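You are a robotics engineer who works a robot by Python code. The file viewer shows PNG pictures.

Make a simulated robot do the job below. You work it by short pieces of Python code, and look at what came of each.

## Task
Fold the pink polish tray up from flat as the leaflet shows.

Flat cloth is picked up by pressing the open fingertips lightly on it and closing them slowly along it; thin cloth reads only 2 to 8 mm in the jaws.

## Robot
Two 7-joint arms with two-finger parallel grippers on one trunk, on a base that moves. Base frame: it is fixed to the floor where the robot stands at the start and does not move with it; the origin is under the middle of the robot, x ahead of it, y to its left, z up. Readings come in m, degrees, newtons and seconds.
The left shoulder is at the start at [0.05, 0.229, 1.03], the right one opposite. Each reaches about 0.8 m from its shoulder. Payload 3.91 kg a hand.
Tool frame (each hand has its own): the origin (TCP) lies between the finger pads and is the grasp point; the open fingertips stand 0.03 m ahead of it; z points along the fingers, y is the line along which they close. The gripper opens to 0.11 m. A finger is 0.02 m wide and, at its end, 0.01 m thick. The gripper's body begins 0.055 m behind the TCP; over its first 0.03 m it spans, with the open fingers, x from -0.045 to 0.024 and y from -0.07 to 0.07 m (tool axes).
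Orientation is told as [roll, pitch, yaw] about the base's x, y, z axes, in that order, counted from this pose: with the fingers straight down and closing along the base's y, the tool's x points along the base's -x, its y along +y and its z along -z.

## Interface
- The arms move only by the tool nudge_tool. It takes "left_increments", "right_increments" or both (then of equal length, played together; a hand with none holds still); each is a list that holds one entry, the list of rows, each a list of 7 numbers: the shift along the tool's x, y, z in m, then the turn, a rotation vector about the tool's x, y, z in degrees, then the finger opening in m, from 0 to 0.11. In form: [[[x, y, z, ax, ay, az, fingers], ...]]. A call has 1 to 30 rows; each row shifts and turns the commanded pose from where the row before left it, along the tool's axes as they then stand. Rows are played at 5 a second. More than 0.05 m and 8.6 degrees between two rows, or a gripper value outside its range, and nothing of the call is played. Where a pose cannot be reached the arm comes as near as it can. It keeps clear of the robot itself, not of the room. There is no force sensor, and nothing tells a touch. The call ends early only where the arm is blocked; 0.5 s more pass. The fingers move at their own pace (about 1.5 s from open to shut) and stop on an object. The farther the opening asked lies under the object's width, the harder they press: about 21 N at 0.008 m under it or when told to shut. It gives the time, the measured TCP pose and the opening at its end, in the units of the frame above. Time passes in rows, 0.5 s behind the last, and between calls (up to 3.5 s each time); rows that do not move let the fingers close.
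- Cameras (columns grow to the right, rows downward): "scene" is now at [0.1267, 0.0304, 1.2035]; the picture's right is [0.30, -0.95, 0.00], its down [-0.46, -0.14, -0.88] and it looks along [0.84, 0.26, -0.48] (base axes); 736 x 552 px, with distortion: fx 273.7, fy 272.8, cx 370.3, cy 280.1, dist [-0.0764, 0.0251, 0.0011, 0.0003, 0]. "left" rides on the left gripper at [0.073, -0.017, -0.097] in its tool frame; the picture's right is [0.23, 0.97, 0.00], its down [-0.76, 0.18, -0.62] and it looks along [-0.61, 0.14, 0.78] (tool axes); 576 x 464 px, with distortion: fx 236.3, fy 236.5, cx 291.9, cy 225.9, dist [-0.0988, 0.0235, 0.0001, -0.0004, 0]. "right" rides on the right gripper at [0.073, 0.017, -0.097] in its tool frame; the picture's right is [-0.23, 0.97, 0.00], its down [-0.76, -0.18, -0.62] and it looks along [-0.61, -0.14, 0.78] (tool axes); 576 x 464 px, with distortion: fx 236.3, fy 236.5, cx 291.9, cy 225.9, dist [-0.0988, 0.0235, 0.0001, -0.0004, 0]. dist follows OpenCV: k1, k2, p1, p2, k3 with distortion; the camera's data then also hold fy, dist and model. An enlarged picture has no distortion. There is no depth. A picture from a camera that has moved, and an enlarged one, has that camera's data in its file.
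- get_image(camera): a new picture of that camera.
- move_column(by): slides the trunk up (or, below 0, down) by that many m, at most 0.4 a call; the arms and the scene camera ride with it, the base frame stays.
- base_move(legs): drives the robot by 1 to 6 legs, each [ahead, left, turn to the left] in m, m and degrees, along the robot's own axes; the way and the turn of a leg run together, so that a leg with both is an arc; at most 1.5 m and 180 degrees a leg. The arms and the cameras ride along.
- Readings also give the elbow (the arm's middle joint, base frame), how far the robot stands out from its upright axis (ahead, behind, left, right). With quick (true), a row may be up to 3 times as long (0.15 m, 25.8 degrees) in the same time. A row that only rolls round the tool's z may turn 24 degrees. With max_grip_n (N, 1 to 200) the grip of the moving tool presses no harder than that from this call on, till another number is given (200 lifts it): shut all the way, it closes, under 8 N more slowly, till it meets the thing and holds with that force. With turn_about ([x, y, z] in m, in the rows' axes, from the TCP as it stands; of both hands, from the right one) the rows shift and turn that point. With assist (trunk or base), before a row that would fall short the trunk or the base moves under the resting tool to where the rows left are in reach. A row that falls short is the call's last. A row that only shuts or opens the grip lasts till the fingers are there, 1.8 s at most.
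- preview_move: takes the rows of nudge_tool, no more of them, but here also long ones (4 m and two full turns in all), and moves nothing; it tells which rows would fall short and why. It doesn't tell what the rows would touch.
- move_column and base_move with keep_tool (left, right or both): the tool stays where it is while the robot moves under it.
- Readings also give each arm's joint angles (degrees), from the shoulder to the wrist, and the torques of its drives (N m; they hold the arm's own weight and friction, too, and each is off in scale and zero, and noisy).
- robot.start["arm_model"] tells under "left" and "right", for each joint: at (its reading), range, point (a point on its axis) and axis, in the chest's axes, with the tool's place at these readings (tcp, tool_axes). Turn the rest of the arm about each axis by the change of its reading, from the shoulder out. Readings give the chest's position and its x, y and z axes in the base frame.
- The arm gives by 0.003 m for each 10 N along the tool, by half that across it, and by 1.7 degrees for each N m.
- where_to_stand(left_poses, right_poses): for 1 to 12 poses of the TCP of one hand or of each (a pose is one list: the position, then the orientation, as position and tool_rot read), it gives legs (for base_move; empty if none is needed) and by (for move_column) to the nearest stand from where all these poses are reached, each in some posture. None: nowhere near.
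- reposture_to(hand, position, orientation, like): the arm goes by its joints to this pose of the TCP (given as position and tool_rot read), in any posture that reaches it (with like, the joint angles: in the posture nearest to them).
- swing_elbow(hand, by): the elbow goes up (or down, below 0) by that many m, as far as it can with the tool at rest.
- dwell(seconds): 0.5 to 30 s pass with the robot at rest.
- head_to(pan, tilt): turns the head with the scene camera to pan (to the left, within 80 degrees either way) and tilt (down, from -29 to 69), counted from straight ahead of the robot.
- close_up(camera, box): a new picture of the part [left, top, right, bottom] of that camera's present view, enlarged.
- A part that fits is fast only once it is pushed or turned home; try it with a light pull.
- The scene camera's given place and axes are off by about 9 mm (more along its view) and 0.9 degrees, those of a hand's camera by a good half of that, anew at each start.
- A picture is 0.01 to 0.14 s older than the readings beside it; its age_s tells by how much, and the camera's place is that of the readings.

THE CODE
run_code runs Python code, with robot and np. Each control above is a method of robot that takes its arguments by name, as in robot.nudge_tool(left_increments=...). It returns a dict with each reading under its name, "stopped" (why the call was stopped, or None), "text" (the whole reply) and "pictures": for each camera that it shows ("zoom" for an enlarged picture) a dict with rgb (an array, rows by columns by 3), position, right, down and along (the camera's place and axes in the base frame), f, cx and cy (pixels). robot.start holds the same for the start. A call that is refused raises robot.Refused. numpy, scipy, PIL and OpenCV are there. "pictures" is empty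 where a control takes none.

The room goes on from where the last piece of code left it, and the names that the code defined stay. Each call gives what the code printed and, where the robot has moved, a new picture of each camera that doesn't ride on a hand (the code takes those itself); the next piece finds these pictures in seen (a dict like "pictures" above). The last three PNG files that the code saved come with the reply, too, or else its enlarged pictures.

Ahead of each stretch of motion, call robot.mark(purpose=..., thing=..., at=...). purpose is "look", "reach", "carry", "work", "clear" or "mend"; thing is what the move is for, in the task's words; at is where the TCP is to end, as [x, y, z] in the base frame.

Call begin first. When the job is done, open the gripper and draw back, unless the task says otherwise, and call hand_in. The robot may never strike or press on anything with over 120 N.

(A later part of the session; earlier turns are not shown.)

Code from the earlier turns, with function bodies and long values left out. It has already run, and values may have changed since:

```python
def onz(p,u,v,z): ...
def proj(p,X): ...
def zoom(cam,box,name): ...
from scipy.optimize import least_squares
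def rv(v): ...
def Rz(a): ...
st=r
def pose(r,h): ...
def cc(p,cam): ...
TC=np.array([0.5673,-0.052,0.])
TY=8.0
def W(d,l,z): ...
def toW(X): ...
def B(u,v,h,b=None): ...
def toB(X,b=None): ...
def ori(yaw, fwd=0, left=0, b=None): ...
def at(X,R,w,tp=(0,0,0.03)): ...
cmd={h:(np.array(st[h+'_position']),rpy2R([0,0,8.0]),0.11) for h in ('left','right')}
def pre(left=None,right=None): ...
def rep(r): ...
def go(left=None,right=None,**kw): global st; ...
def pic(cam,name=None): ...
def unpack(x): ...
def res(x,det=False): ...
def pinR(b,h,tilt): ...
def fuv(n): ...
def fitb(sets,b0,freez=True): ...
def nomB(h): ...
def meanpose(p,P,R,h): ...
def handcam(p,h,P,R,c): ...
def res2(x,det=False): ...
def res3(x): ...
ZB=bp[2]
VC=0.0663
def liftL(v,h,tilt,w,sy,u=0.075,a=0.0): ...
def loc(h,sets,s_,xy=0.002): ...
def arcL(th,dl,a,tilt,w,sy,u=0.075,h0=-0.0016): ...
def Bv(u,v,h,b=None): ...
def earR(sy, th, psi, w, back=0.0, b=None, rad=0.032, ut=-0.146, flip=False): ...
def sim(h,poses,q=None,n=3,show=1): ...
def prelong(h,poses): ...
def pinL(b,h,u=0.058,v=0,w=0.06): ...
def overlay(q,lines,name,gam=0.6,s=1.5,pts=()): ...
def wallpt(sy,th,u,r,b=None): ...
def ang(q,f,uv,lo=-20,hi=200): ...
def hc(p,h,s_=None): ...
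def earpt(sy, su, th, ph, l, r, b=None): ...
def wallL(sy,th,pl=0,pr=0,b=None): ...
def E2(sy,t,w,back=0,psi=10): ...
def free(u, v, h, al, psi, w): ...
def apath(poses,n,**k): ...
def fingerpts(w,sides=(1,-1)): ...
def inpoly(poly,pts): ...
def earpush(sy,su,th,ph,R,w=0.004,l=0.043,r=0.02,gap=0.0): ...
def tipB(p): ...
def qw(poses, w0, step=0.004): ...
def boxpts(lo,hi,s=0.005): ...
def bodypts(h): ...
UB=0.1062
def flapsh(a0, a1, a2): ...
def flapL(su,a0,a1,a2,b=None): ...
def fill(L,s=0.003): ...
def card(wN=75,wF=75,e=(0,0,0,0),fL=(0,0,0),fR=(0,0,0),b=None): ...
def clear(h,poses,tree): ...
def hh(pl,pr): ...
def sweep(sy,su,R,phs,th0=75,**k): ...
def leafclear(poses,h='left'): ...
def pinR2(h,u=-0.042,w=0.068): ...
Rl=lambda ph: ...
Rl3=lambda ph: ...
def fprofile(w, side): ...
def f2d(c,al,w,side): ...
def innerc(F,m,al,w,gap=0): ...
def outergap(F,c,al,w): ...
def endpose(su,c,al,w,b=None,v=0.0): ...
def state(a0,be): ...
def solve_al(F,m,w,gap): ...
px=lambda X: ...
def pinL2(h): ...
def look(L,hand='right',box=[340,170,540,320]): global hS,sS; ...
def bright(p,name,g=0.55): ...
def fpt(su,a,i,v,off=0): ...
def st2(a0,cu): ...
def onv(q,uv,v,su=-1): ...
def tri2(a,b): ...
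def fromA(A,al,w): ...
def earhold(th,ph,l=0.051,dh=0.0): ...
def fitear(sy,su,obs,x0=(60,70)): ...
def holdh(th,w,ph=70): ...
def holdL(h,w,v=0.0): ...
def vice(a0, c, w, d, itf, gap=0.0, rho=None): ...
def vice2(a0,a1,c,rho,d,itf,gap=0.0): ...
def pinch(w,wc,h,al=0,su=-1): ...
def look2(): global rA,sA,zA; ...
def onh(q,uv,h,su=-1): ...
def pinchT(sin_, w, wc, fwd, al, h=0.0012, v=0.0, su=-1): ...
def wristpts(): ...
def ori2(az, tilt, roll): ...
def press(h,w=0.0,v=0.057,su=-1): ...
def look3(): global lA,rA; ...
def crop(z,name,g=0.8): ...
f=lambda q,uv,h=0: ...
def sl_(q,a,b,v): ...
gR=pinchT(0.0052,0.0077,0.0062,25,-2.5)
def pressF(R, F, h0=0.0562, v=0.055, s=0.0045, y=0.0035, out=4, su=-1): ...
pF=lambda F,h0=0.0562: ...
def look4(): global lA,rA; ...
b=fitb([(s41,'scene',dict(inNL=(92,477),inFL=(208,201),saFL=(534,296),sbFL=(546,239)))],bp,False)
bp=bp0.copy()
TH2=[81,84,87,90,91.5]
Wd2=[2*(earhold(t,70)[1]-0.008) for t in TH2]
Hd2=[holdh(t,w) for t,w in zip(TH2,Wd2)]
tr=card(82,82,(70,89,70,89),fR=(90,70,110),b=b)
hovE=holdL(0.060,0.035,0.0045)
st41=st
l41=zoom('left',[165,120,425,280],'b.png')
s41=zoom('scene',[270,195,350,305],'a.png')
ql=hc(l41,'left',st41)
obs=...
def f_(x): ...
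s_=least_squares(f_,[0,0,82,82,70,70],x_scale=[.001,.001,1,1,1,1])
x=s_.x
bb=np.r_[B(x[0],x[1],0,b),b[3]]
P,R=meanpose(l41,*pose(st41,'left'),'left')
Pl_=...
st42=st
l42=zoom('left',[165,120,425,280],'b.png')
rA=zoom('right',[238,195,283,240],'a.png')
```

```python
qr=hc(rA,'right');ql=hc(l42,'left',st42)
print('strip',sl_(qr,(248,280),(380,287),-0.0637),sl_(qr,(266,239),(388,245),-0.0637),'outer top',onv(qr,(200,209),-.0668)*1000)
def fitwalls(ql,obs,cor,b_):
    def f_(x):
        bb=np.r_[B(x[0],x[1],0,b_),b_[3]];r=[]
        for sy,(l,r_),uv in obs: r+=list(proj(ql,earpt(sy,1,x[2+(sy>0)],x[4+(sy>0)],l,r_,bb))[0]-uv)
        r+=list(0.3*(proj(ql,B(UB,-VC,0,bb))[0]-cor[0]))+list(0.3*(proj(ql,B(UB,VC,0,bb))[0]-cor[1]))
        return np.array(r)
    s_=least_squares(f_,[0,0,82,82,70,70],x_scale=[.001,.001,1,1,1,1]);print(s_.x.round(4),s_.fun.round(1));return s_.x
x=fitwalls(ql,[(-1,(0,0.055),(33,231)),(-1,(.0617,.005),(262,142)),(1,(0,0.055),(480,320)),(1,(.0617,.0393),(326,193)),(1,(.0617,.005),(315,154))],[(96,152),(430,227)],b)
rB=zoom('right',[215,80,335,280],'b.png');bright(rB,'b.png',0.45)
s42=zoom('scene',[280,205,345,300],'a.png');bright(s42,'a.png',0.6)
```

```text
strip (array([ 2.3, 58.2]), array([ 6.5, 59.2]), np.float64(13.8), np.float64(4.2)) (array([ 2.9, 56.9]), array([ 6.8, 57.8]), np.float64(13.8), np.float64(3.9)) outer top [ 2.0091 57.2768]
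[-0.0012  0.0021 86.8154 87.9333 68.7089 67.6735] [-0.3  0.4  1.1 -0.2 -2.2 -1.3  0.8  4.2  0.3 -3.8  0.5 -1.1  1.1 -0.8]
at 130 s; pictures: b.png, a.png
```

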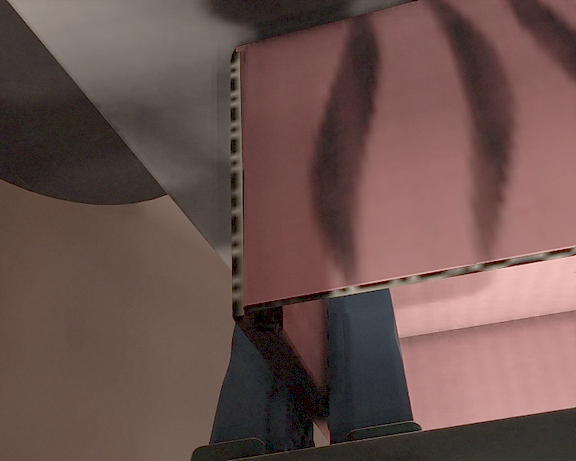

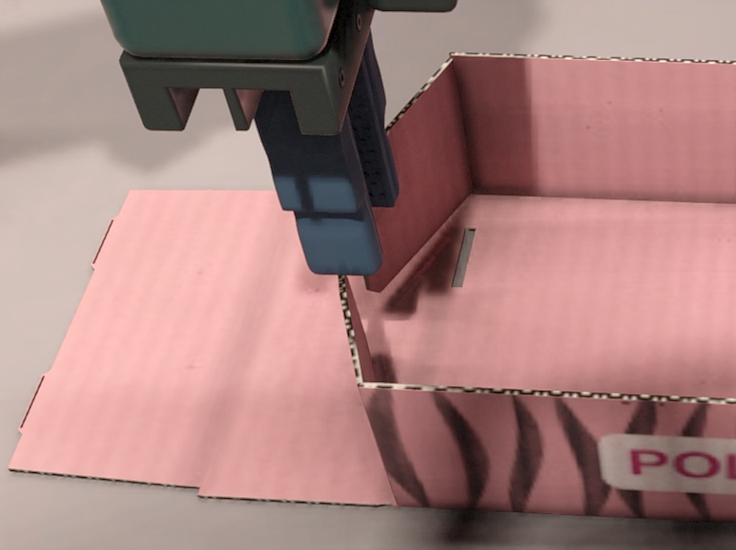

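```python
hovP=pF(0,0.0635)
Pl_=[cmd['left'],holdL(0.047,0.018,0.0048)]
Pl_+=qw(apath([Pl_[-1],at(B(0.117,0.007,0.074),ori(-96,0,0),0.018),at(B(0.04,0.045,0.09),ori(-128,-5,0),0.0),at(B(-0.075,0.056,0.088),ori(-168,-12,-6),0.0),hovP],13,wts=[2.5,6,7,2.6]),0.018,0.012)
Pr_=[(gR[0],gR[1],0.003)]*len(Pl_)
tr=card(88,88,(69,89,69,89),fR=(92,75,105),b=b)
print([hh(p,gR) for p in Pl_],clear('left',Pl_,tr),[round(p[2],4) for p in Pl_]);pre(Pl_,Pr_)
robot.mark(purpose='mend',thing='top of the right end wall of the tray',at=[float(x) for x in hovP[0]])
go(Pl_,Pr_);st43=st
look4()
```

```text
[107, 107, 108, 108, 108, 106, 99, 90, 82, 72, 62, 55, 51, 46, 43, 40, 38, 33] [(1, 72), (2, 76), (10, 85), (19, 95), (25, 103), (27, 107), (34, 111), (37, 114), (34, 116), (35, 117), (33, 116), (32, 115), (32, 113), (31, 109), (30, 106), (24, 97), (15, 84), (7, 74)] [0.018, 0.018, 0.018, 0.018, 0.018, 0.018, 0.018, 0.018, 0.018, 0.0, 0.0, 0.0, 0.0, 0.0, 0.0, 0.0, 0.0, 0.0]
every row is in reach
t 133.8 stopped None chest [0.2355, 0.0394, 1.0286]
left meas-cmd mm (blank u,v,h) [-0.1  0.5 -0.9] deg [ 0.02  0.   -0.13] w 0.0 q [91.5, -5.6, -86.7, 52.7, 106.2, -91.4, -119.3] tq [15.01, 1.04, 4.85, -0.27, 0.24, -0.03, 0.0]
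right meas-cmd mm (blank u,v,h) [ 0.5 -0.2 -0.1] deg [ 0.9   0.07 -0.04] w 0.0062 q [71.9, 35.5, -79.7, 123.7, -127.9, 98.4, -93.5] tq [11.1, 0.93, 5.11, 0.37, -0.16, 0.37, -0.13]
at 134 s; pictures: scene, a.png, b.png
```

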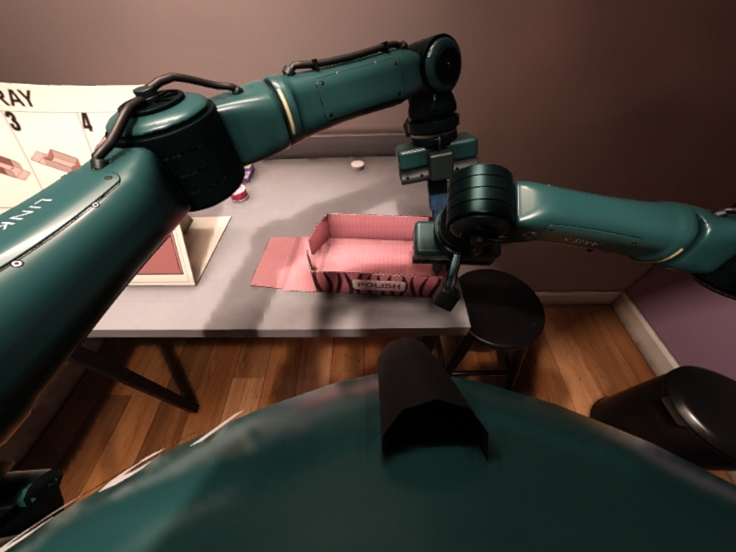

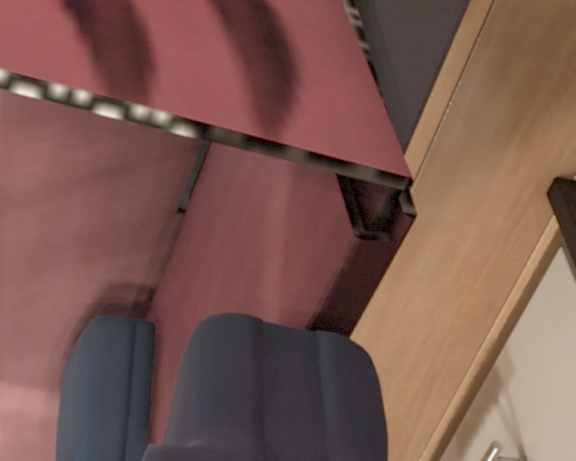

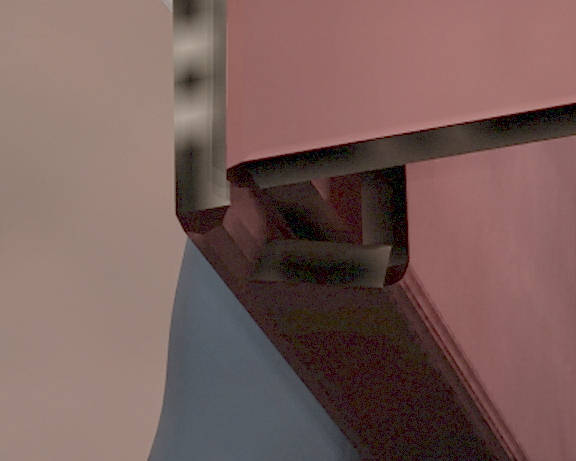

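```python
Pl_=[pF(0,0.0600),pF(3,0.0575),pF(13),pF(24),pF(34,0.0558),pF(40,0.0555),pF(40,0.0555)]
robot.mark(purpose='work',thing='right end wall of the tray: press the tabs home into the slots',at=[float(x) for x in Pl_[-1][0]])
go(left=Pl_);st44=st
look4()
```

```text
t 135.3 stopped None chest [0.2334, 0.0393, 1.0279]
left meas-cmd mm (blank u,v,h) [ 1.2  1.4 11. ] deg [-0.6  -0.4   0.03] w 0.0 q [90.5, -5.3, -86.6, 53.1, 105.3, -90.2, -119.4] tq [5.52, -0.23, -0.47, 0.33, -0.65, -0.05, 0.01]
right meas-cmd mm (blank u,v,h) [ 0.6  0.3 -0.7] deg [ 0.9   0.07 -0.04] w 0.0066 q [71.8, 35.5, -79.7, 123.5, -127.9, 98.1, -93.7] tq [11.54, 1.11, 5.77, 1.35, -0.03, 0.28, -0.14]
at 136 s; pictures: scene, a.png, b.png
```

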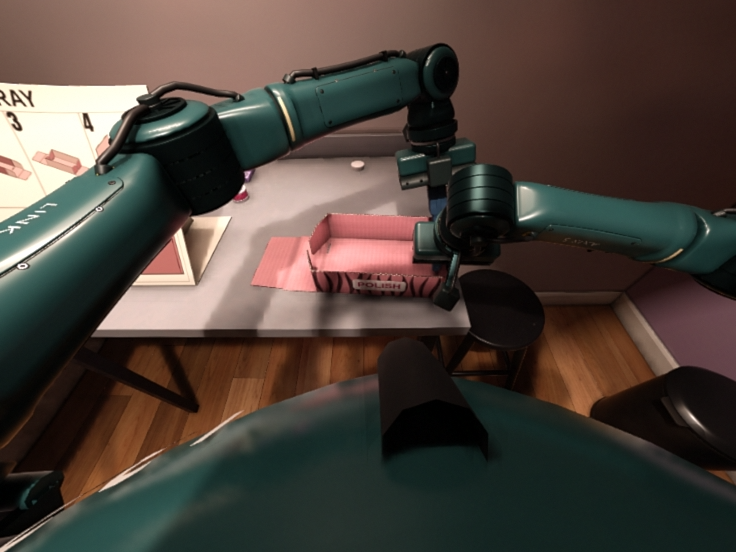

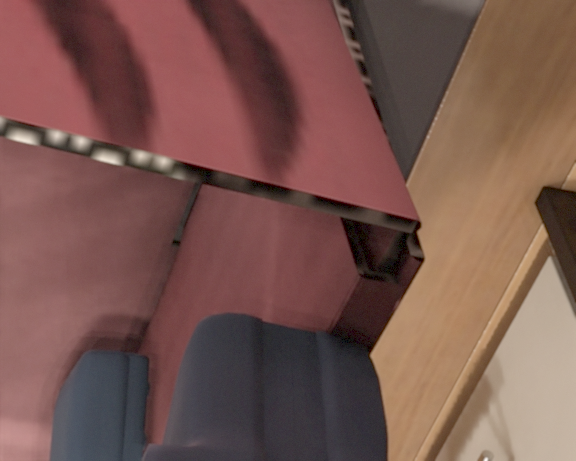

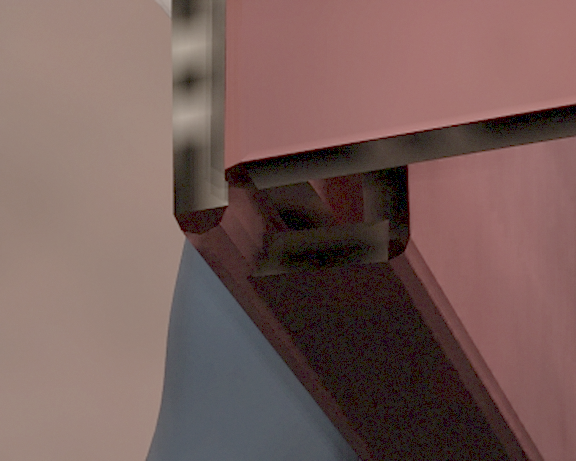

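```python
qr=hc(rA,'right')
print('strip',sl_(qr,(250,276),(388,260),-0.0637),sl_(qr,(272,234),(388,219),-0.0637),'outer top',onv(qr,(200,210),-.0668)*1000,onv(qr,(198,5),-.0668)*1000)
rZ=zoom('right',[252,208,274,226],'a.png');bright(rZ,'a.png',0.35)
lY=zoom('left',[268,140,298,185],'c.png');bright(lY,'c.png',0.45)
lZ=zoom('left',[297,150,327,185],'b.png');bright(lZ,'b.png',0.4)
```

```text
strip (array([ 3.8, 58. ]), array([ 8.1, 58.3]), np.float64(3.7), np.float64(4.3)) (array([ 4.5, 56.7]), array([ 8.1, 56.9]), np.float64(3.1), np.float64(3.7)) outer top [ 3.3715 57.3248] [ 3.3044 50.1768]
at 136 s; pictures: a.png, c.png, b.png
```

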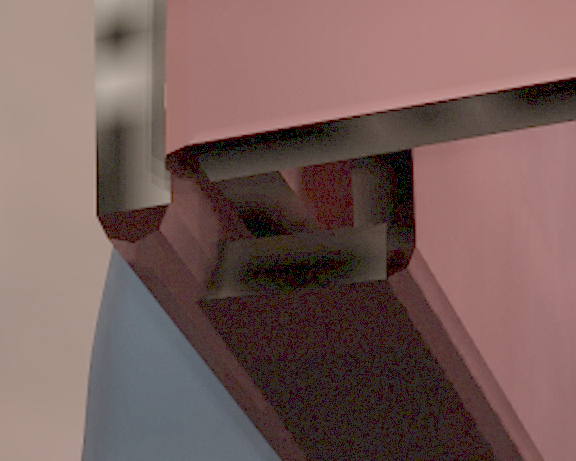

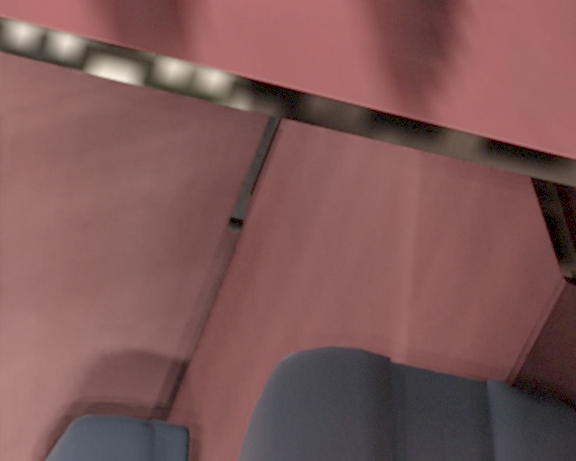

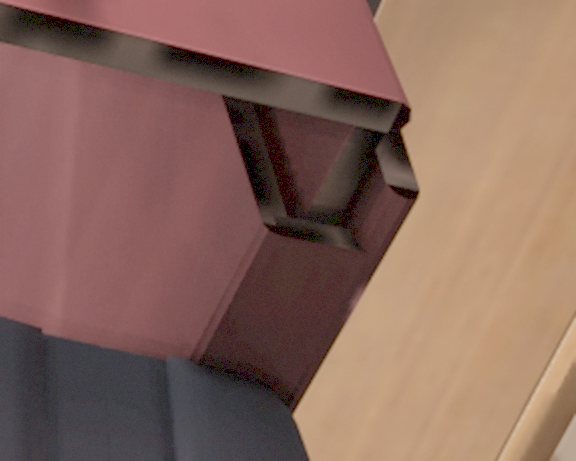

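```python
Pl_=[pF(48,0.0555),pF(55,0.0553),pF(60,0.0552),pF(60,0.0552),pF(60,0.0552)]
Pr_=[(gR[0],gR[1],w) for w in (0.003,0.003,0.003,0.012,0.012)]
go(Pl_,Pr_);st45=st
look4()
```

```text
t 137.6 stopped None chest [0.2336, 0.0392, 1.0298]
left meas-cmd mm (blank u,v,h) [-0.5  2.  16.1] deg [-0.86 -0.64  0.1 ] w 0.0 q [90.2, -5.4, -86.4, 53.0, 105.1, -89.8, -119.6] tq [2.13, -0.73, -3.1, -0.26, -1.21, -0.28, 0.04]
right meas-cmd mm (blank u,v,h) [-0.3 -1.2  0.6] deg [ 0.11 -0.19 -0.02] w 0.0119 q [72.1, 35.1, -80.0, 123.3, -127.9, 98.9, -93.8] tq [12.64, 0.1, 6.23, 0.59, -0.44, -0.17, -0.07]
at 138 s; pictures: scene, a.png, b.png
```

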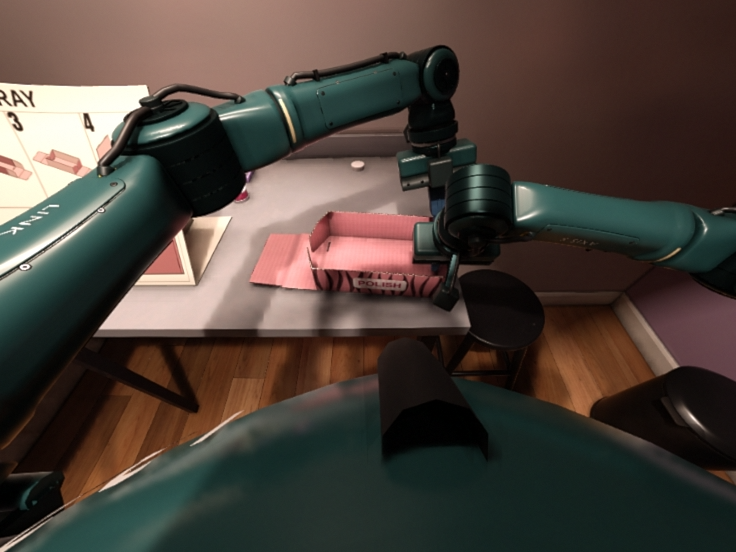

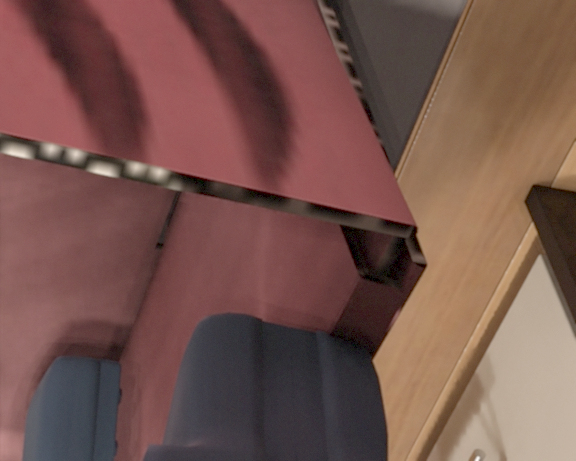

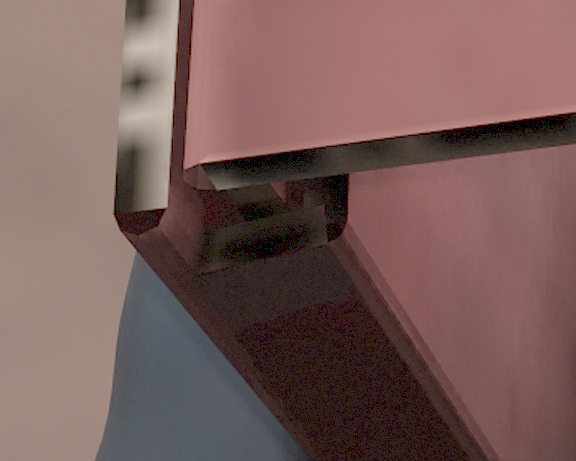

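```python
qr=hc(rA,'right')
print('strip',sl_(qr,(195,274),(328,243),-0.0637),sl_(qr,(214,230),(325,205),-0.0637),'outer',sl_(qr,(125,5),(115,212),-.0668),'long wall',sl_(qr,(205,163),(574,113),-0.069))
rZ=zoom('right',[248,208,270,226],'a.png');bright(rZ,'a.png',0.35)
s45=zoom('scene',[240,195,470,320],'b.png');overlay(cc(s45,'scene'),wallL(1,88,69,89,b)+wallL(-1,88,69,89,b)+flapL(1,0,0,0,b),'b.png')
rB=zoom('right',[215,80,335,280],'c.png');bright(rB,'c.png',0.45)
```

```text
strip (array([ 1.6, 58.1]), array([ 5.9, 57.7]), np.float64(-4.3), np.float64(4.3)) (array([ 2.2, 56.6]), array([ 5.8, 56.4]), np.float64(-3.6), np.float64(3.6)) outer (array([ 0.4, 49.9]), array([ 0.3, 57.3]), np.float64(90.9), np.float64(7.3)) long wall (array([ 4. , 57.5]), array([14.9, 57.9]), np.float64(2.3), np.float64(10.9))
at 138 s; pictures: a.png, b.png, c.png
```

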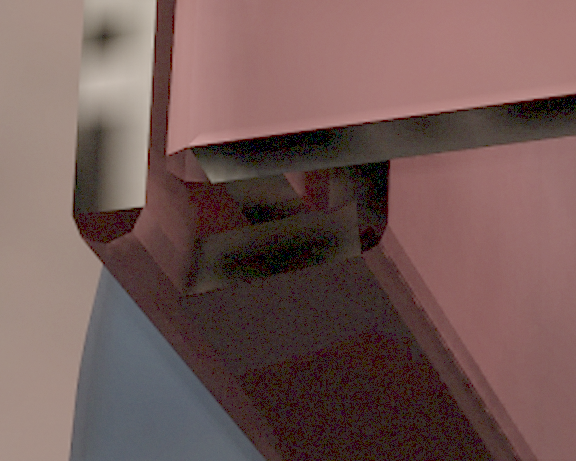

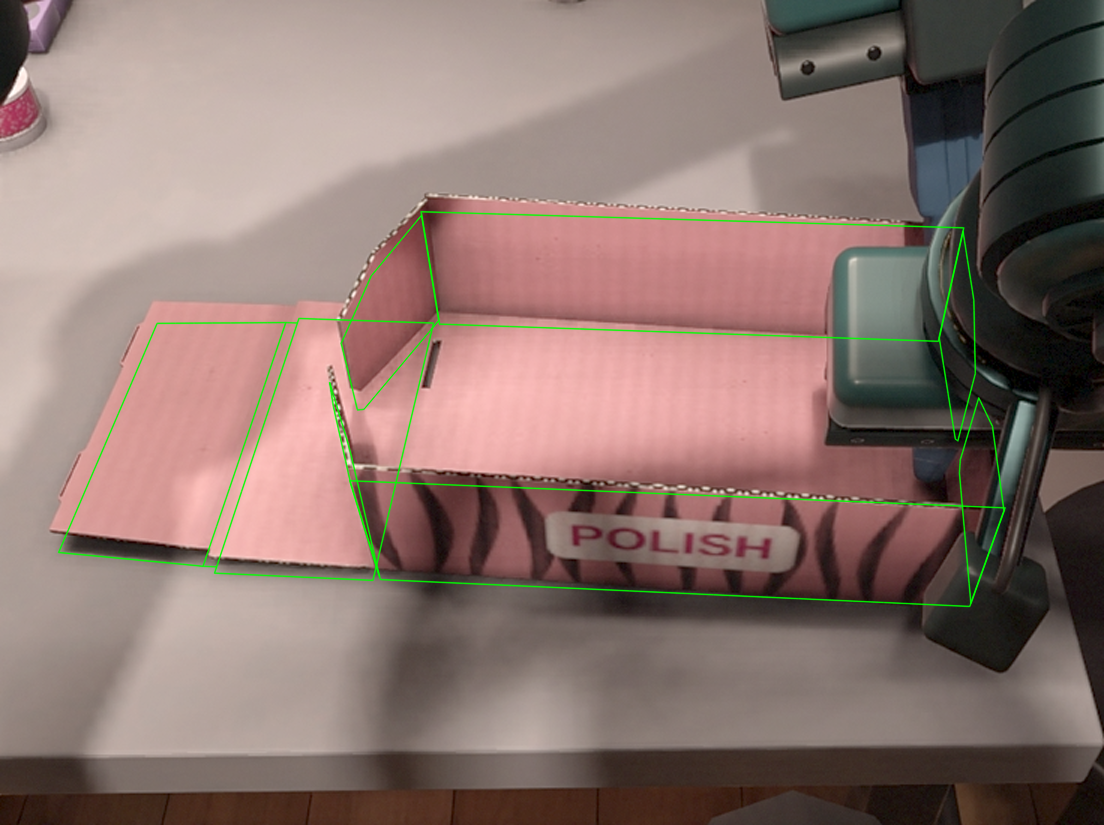

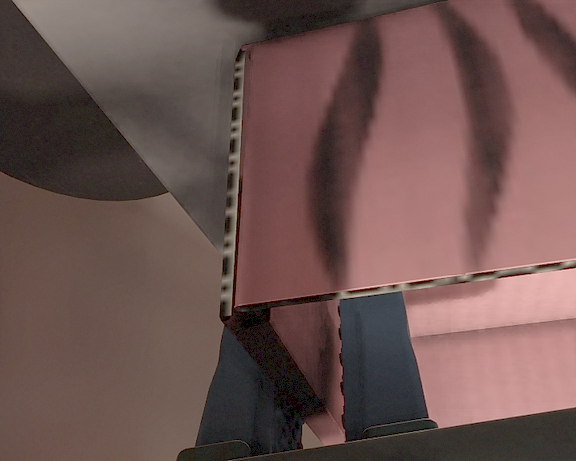

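```python
Pl_=[pF(45,0.0554),pF(30,0.0556),pF(15,0.056),pF(2,0.0575),pF(0,0.0635)]
robot.mark(purpose='clear',thing='right end wall of the tray',at=[float(x) for x in Pl_[-1][0]])
go(left=Pl_);st46=st
look4()
```

```text
t 138.9 stopped None chest [0.2344, 0.0402, 1.0302]
left meas-cmd mm (blank u,v,h) [-1.3  0.9 -0.8] deg [-0.    0.2  -0.03] w 0.0 q [91.4, -5.7, -86.9, 52.4, 106.3, -91.2, -119.4] tq [15.45, 0.16, 5.04, -0.67, 0.3, -0.19, -0.02]
right meas-cmd mm (blank u,v,h) [0.5 2.7 0.3] deg [ 0.1  -0.09 -0.02] w 0.0114 q [71.9, 35.2, -80.2, 123.2, -128.2, 98.6, -93.9] tq [11.97, 0.76, 5.79, 0.85, -0.34, -0.01, 0.0]
at 139 s; pictures: scene, a.png, b.png
```

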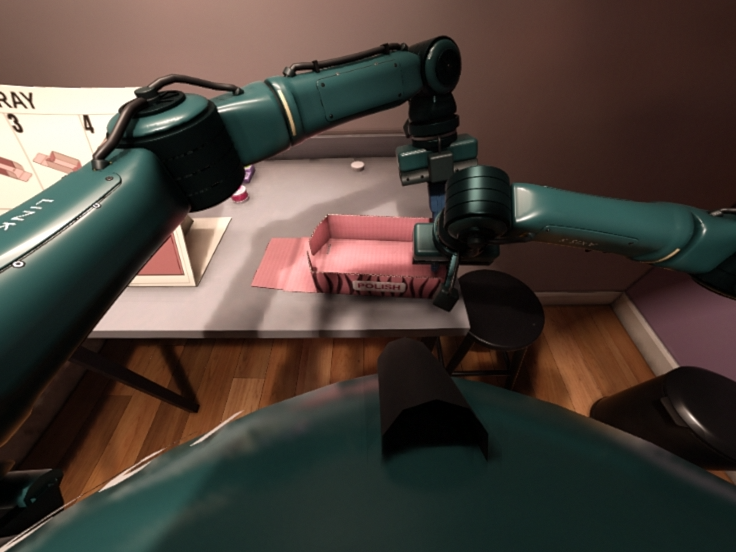

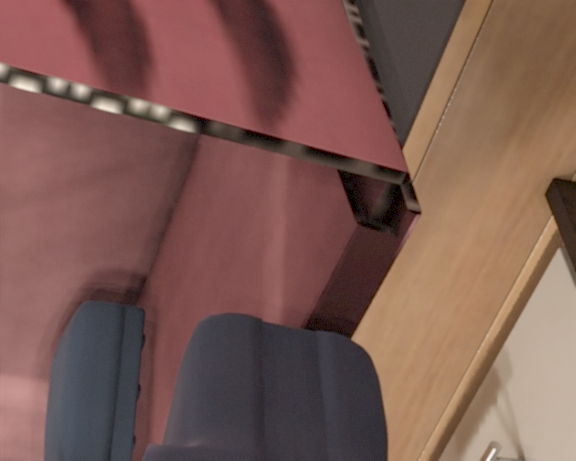

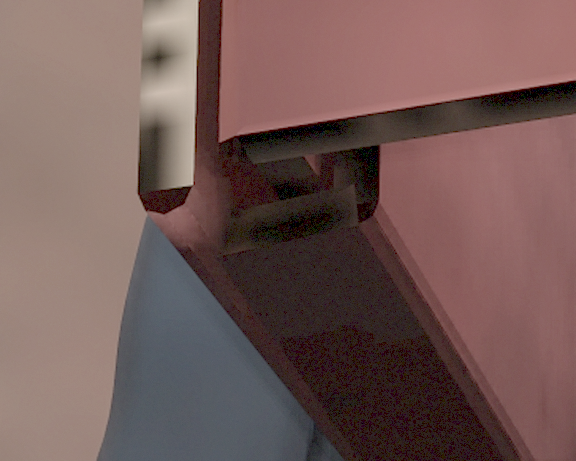

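```python
qr=hc(rA,'right')
print('strip',sl_(qr,(225,255),(358,223),-0.0637),'outer',sl_(qr,(143,5),(140,193),-.0668),'long wall',sl_(qr,(240,136),(574,81),-0.069),'panel',sl_(qr,(380,205),(381,147),-0.0637))
lY=zoom('left',[264,138,300,182],'a.png');bright(lY,'a.png',0.4)
rB=zoom('right',[215,80,335,280],'c.png');bright(rB,'c.png',0.45)
rC=zoom('right',[262,190,312,262],'b.png');bright(rC,'b.png',0.4)
```

```text
strip (array([ 3.2, 58.2]), array([ 7.3, 57.9]), np.float64(-4.7), np.float64(4.1)) outer (array([ 1.8, 51.1]), array([ 1.8, 57.5]), np.float64(89.4), np.float64(6.4)) long wall (array([ 5.7, 57.6]), array([15.1, 57.7]), np.float64(0.5), np.float64(9.4)) panel (array([ 8. , 57.4]), array([ 8.1, 55.5]), np.float64(-87.9), np.float64(1.9))
at 139 s; pictures: a.png, c.png, b.png
```

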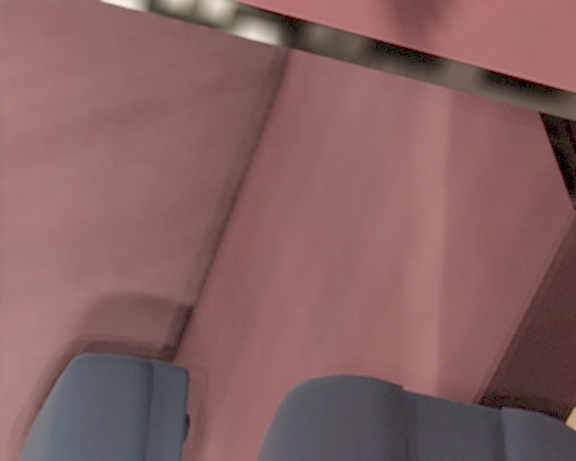

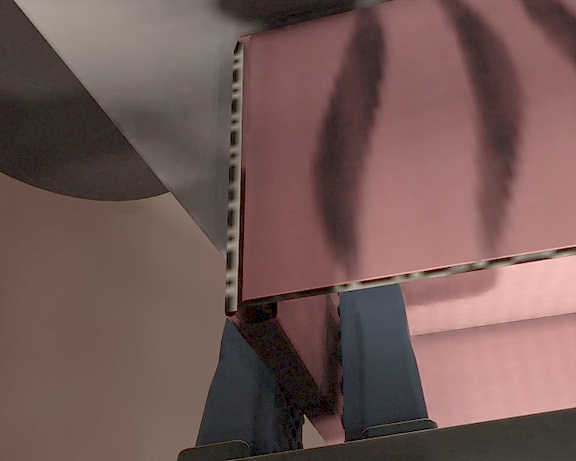

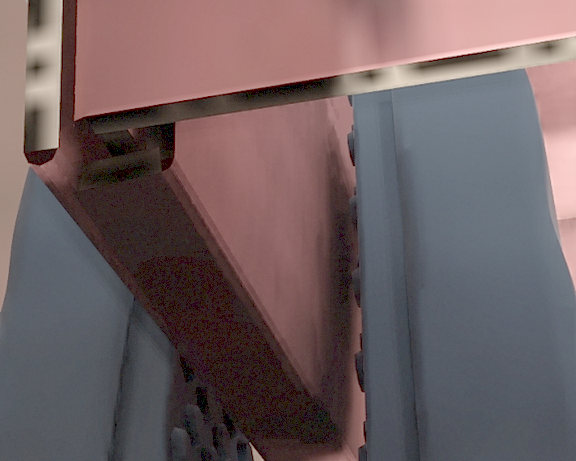

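```python
s46=zoom('scene',[240,205,360,300],'a.png');bright(s46,'a.png',0.75)
bN=np.r_[W(0.130,0.135,ZB),5.0];bN[2]=ZB
print(toW(bN[:3]),TY,TC)
def rotb(t,b0,b1):
    # tray pose while it turns half round (b1 is in the mirrored frame)
    return np.r_[b0[:3]+(b1[:3]-b0[:3])*t,b0[3]+(b1[3]+180-b0[3])*t]
def gripL(b_,h,w,tilt=0): return at(B(-UB+0.0022,0,h,b_),ori(-180,0,tilt,b_),w)
waitR=endpose(-1,np.array([-0.127,-0.058]),66,0.05,bN)
c0=cmd['right'];up=lambda d,w:(c0[0]-c0[1][:,2]*d,c0[1],w)
Pr_=[up(0.002,0.026)]+qw(apath([up(0.002,0.026),up(0.072,0.026),at(B(-0.160,-0.022,0.085),ori(0,12,20),0.05),at(B(-0.232,-0.002,0.05),ori(0,2,48),0.05),at(B(-0.256,0.002,-0.015),ori(0,0,63),0.05),waitR],14,wts=[4,4,5,4,2.8]),0.026,0.012)
hovG=gripL(b,0.066,0.026)
Pl_=[cmd['left']]*5+qw(apath([cmd['left'],at(B(-0.1,0.035,0.073),ori(-178,-6,-4),0.026),hovG],7),0.0,0.012)
tr=card(88,88,(69,89,69,89),fR=(90,92,88),b=b)
print(clear('right',Pr_,tr));print(clear('left',Pl_,tr));print([hh(Pl_[min(i,len(Pl_)-1)],p) for i,p in enumerate(Pr_)]);pre(Pl_,Pr_)
TT=np.linspace(0,1,13)
ROT=[gripL(rotb(t,b,bN),0.032,0.003) for t in TT]
print([clear('right',[waitR],card(88,88,(69,89,69,89),fR=(90,92,88),b=rotb(t,b,bN)))[0] for t in np.linspace(0.6,1,11)])
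print([hh(p,waitR) for p in ROT],leafclear(ROT))
prelong('left',[hovG]+ROT);sim('left',[hovG]+ROT);
```

```text
[0.13   0.135  0.7816] 8.0 [ 0.5673 -0.052   0.    ]
[(2, 18), (9, 30), (9, 46), (9, 64), (11, 78), (17, 89), (21, 98), (36, 113), (50, 129), (67, 143), (85, 157), (101, 172), (113, 181), (125, 188), (132, 194), (134, 196), (128, 190), (120, 182), (113, 174)]
[(8, 74), (8, 74), (8, 74), (8, 74), (8, 74), (10, 79), (13, 85), (15, 91), (17, 96), (17, 98), (15, 96), (14, 94)]
[33, 34, 35, 37, 41, 39, 27, 32, 26, 18, 46, 70, 91, 105, 118, 126, 128, 128, 128]
every row is in reach
[(141, 195), (130, 183), (116, 158), (100, 134), (81, 114), (63, 97), (43, 76), (23, 65), (15, 63), (19, 66), (20, 71)]
[116, 117, 130, 153, 181, 206, 230, 251, 261, 271, 281, 289, 295] [(147, 366), (152, 358), (154, 342), (152, 311), (144, 280), (132, 251), (119, 227), (105, 203), (93, 185), (87, 179), (86, 168), (91, 154), (100, 154)]
left hand would fall short: row 2 (row 2: the arm would meet the other arm; short by 0.025 m and 1.0 degrees; another posture of the arm reaches the last pose; with assist the robot looks for a place from which the rows are in reach)
[  97.   -6.  -92.   72.   98.  -89. -106.] 0.0 0.0 [0.354 0.179 0.038]
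[  94.   -6.  -95.   73.   95.  -86. -106.] 0.0 0.0 [0.356 0.179 0.021]
[ 94.  -7. -95.  66.  96. -87. -97.] 0.0 0.0 [0.355 0.171 0.019]
[ 94.  -8. -96.  60.  96. -87. -87.] 0.0 0.0 [0.354 0.168 0.018]
[ 94.  -7. -96.  55.  97. -87. -77.] 0.0 0.0 [0.355 0.171 0.018]
[ 94.  -5. -96.  53.  97. -87. -66.] 0.0 0.0 [0.356 0.181 0.018]
[ 94.  -2. -97.  54.  97. -87. -53.] 0.0 0.0 [0.359 0.198 0.019]
[ 94.   2. -98.  57.  98. -86. -39.] 0.0 0.0 [0.36  0.222 0.021]
[ 95.   8. -98.  63.  98. -86. -24.] 0.0 0.0 [0.359 0.25  0.024]
[ 96.  13. -99.  70.  98. -85.  -7.] 0.0 0.0 [0.355 0.28  0.028]
[  97.   18. -100.   77.   98.  -84.   10.] 0.0 0.0 [0.349 0.308 0.032]
[  98.   23. -101.   85.   98.  -83.   27.] 0.0 0.0 [0.34  0.334 0.037]
[  99.   28. -102.   93.   98.  -82.   46.] 0.0 0.0 [0.331 0.355 0.041]
[ 100.   31. -103.  100.   98.  -81.   65.] 0.0 0.0 [0.323 0.37  0.046]
at 139 s; pictures: scene, a.png
```

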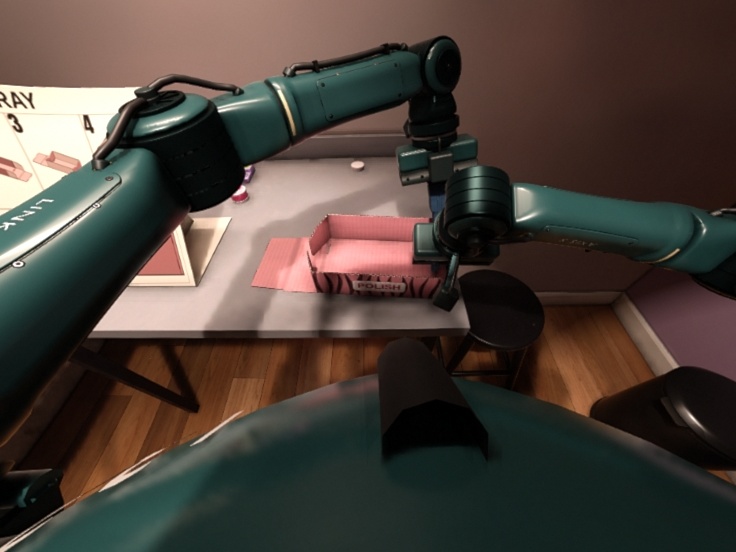

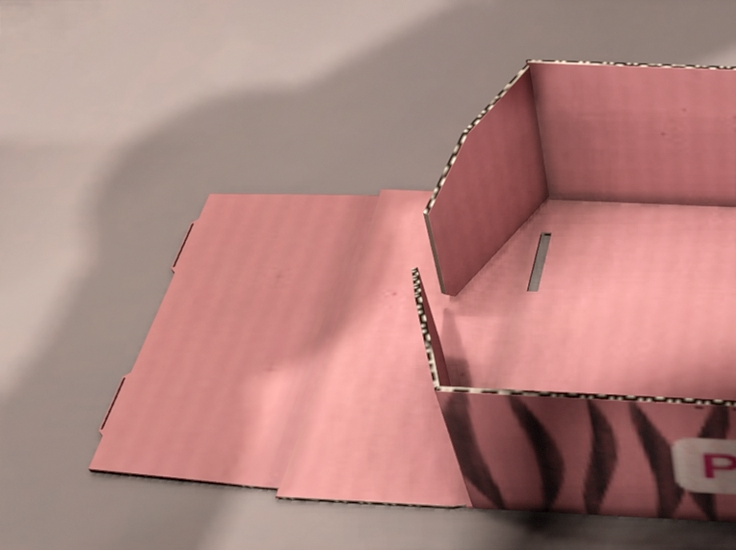

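```python
b=fitb([(s46,'scene',dict(inNL=(89,469),inFL=(208,195),saFL=(533,290),sbFL=(546,233)))],b,False);print(toB(B(-UB,0,0,b)),toB(B(UB,0,0,b)),b[3]-bp[3])
hovG=gripL(b,0.067,0.026)
Pl_=[cmd['left']]*8+qw(apath([cmd['left'],at(B(-0.1,0.033,0.071),ori(-178,-6,-4),0.026),hovG],8),0.0,0.012)
print([hh(Pl_[min(i,len(Pl_)-1)],p) for i,p in enumerate(Pr_)],len(Pr_),len(Pl_));pre(Pl_,Pr_)
robot.mark(purpose='reach',thing='finished end wall of the tray, to turn the tray round (right hand goes to the other end flap)',at=[float(x) for x in hovG[0]])
go(Pl_,Pr_);st47=st
l47=pic('left','a.png');l47a=zoom('left',[240,100,360,210],'b.png');bright(l47a,'b.png',0.6)
s47=zoom('scene',[240,195,480,320],'c.png')
```

```text
blank W [0.1287 0.1317 0.7816] yaw -4.39 rms 0.76
[-0.1061  0.002   0.    ] [0.1063 0.0062 0.    ] -1.1510331418830972
[33, 34, 35, 37, 41, 42, 37, 49, 52, 55, 65, 85, 95, 109, 120, 127, 129, 129, 129] 19 16
every row is in reach
t 144.1 stopped None chest [0.235, 0.0398, 1.0315]
left meas-cmd mm (blank u,v,h) [-1.2  0.4 -0.4] deg [-0.21  0.09  0.09] w 0.026 q [98.2, -5.4, -93.2, 72.5, 99.1, -88.4, -106.8] tq [13.37, 1.21, 5.62, -1.34, -0.07, -0.12, -0.01]
right meas-cmd mm (blank u,v,h) [ 0.8  0.2 -0.6] deg [-0.01  0.1  -0.  ] w 0.0504 q [12.6, 33.5, 1.7, 84.6, -81.0, 95.0, -172.2] tq [9.53, 7.17, 4.11, 4.01, 1.06, -0.01, 0.0]
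at 144 s; pictures: scene, a.png, b.png, c.png
```

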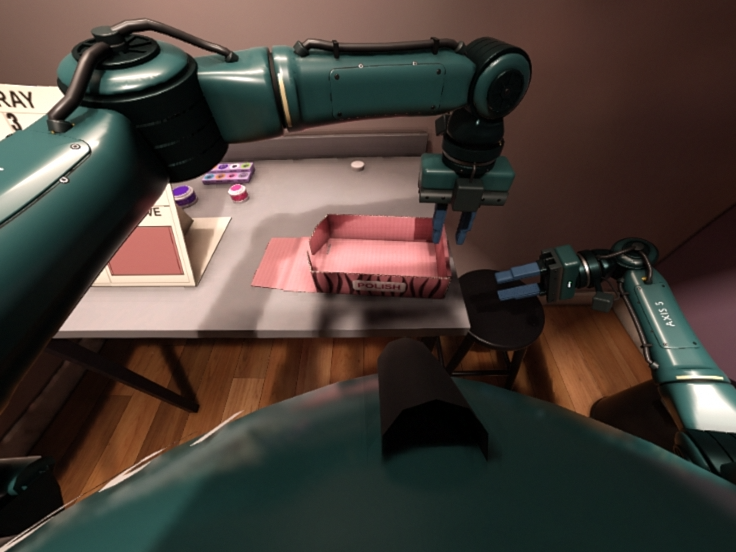

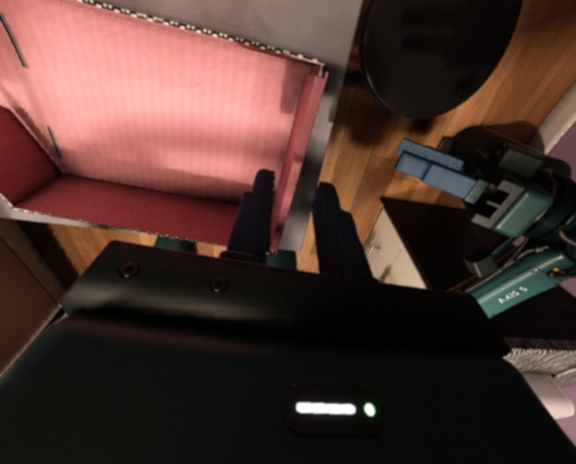

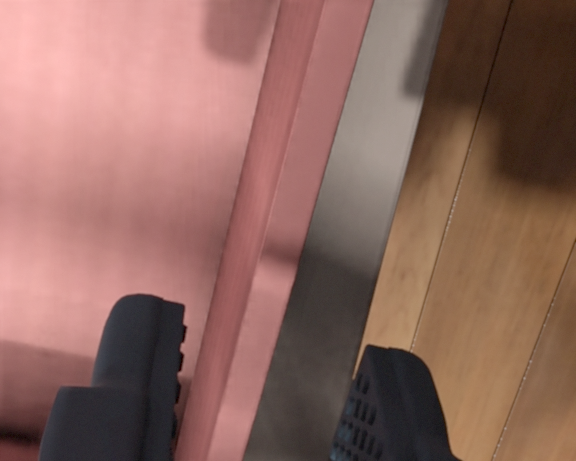

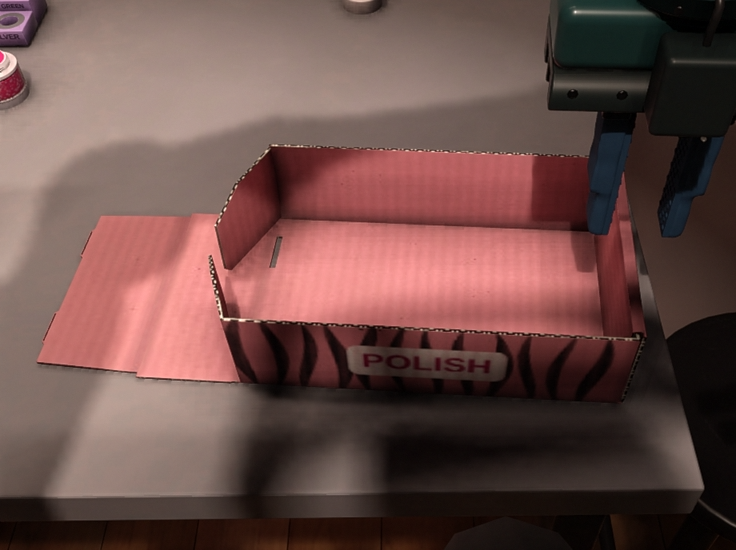

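```python
ql=hc(l47a,'left',st47)
P,R=meanpose(l47a,*pose(st47,'left'),'left');tp=toB(P+R@[0,0,.03]);print('tip',tp+[UB,0,0],'cmd',toB(cmd['left'][0]+cmd['left'][1]@[0,0,.03])+[UB,0,0])
for uv in ((323,2),(373,2),(262,250),(301,252),(211,450),(250,450)): print(uv,(onh(ql,uv,0.057)*1000).round(1))
for uv in ((281,2),(228,245),(180,440)): print('foot',uv,(onh(ql,uv,0.0)*1000).round(1))
z=zoom('scene',[428,262,462,300],'a.png');bright(z,'a.png',0.5)
z2=zoom('left',[296,52,336,92],'b.png');bright(z2,'b.png',0.5)
ROT=[gripL(rotb(t,b,bN),0.032,0.003) for t in TT]
prelong('left',[hovG]+ROT)
```

```text
tip [0.0014 0.002  0.0675] cmd [0.0023 0.002  0.067 ]
(323, 2) [ 4.2 52.5]
(373, 2) [-2.1 53.8]
(262, 250) [ 4.7 18.2]
(301, 252) [-1.1 19.1]
(211, 450) [  5.6 -19.2]
(250, 450) [ -1.1 -17.8]
foot (281, 2) [ 5.5 42.1]
foot (228, 245) [ 6. -5.]
foot (180, 440) [  7.8 -56.1]
every row is in reach
at 144 s; pictures: scene, a.png, b.png
```

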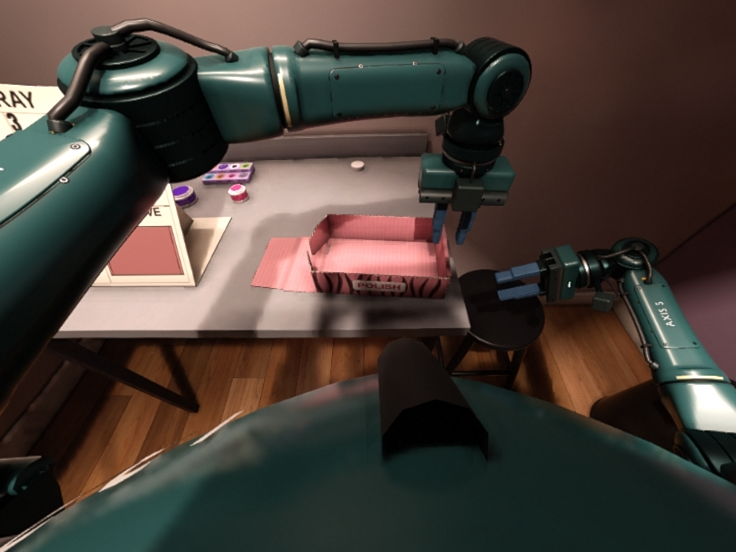

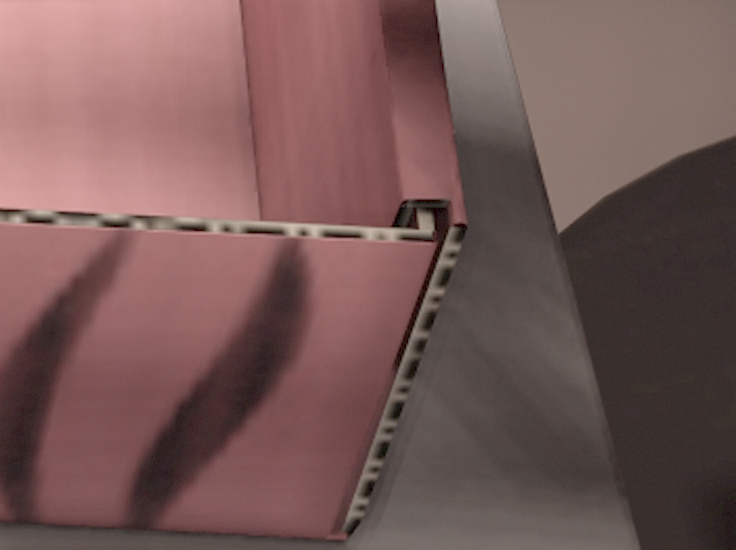

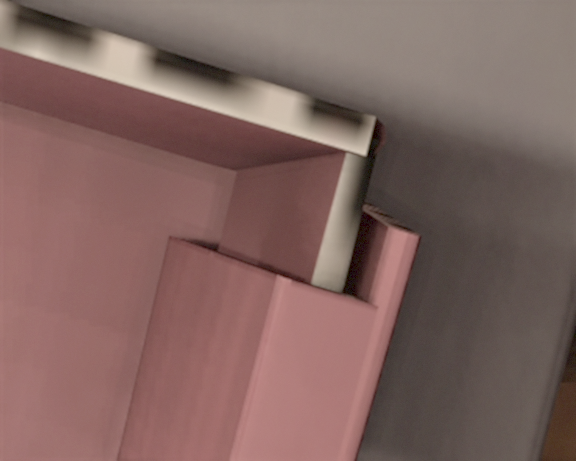

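```python
G=[gripL(b,h,w) for h,w in ((0.058,0.026),(0.044,0.026),(0.034,0.016),(0.031,0.016),(0.031,0.003))]
robot.mark(purpose='reach',thing='finished end wall of the tray',at=[float(x) for x in G[-1][0]])
go(left=G)
n=26;x=np.linspace(0,1,n+1)[1:]
vel=np.minimum(1,np.minimum(np.arange(1,n+1),np.arange(n,0,-1))/4.0);tt=np.cumsum(vel)/vel.sum()
lift=np.clip(np.minimum(np.arange(1,n+1),np.arange(n-1,-1,-1))/3.0,0,1)
ROT=[gripL(rotb(t,b,bN),0.031+0.003*l,0.003,2.0*l) for t,l in zip(tt,lift)]
pre(left=ROT)
print(st['left_width'])
```

```text
t 145.8 stopped None chest [0.235, 0.0398, 1.0315]
left meas-cmd mm (blank u,v,h) [-1.3  0.1 -1.2] deg [0.09 0.11 0.09] w 0.0063 q [94.5, -5.9, -95.5, 72.6, 96.2, -85.9, -106.4] tq [13.44, 0.35, 5.66, -1.3, -0.04, -0.17, -0.01]
right meas-cmd mm (blank u,v,h) [ 0.8  0.3 -0.5] deg [-0.01  0.1  -0.  ] w 0.0504 q [12.6, 33.5, 1.7, 84.6, -81.0, 95.0, -172.2] tq [9.59, 6.66, 3.64, 3.91, 0.94, -0.04, 0.0]
every row is in reach
0.0063
at 146 s; pictures: scene
```

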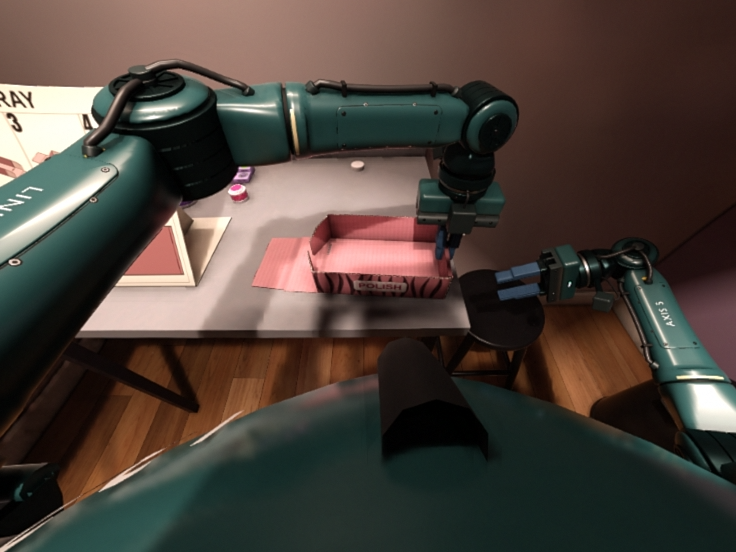

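```python
l48=pic('left');z=zoom('left',[100,190,400,300],'a.png');bright(z,'a.png',0.5)
ch=np.array(st['chest position']);Rr=Rz(8)
ql=hc(l48,'left')
arc=[B(0.233*np.cos(a),-0.233*np.sin(a),0,b) for a in np.radians(np.arange(0,181,10))]
print('nearest ahead',min((Rr.T@(X-ch))[0] for X in arc))
overlay(ql,[arc],'b.png')
s=pic('scene');qs=cc(s,'scene');overlay(qs,[arc],'c.png')
for zz in (1.15,1.1,1.05,1.0): print(zz,(Rr.T@(onz(qs,365,378,zz)-ch)).round(3))
```

```text
nearest ahead 0.21264058211852682
1.15 [0.118 0.008 0.118]
1.1 [0.135 0.01  0.068]
1.05 [0.152 0.012 0.018]
1.0 [ 0.168  0.014 -0.032]
at 146 s; pictures: a.png, b.png, c.png
```

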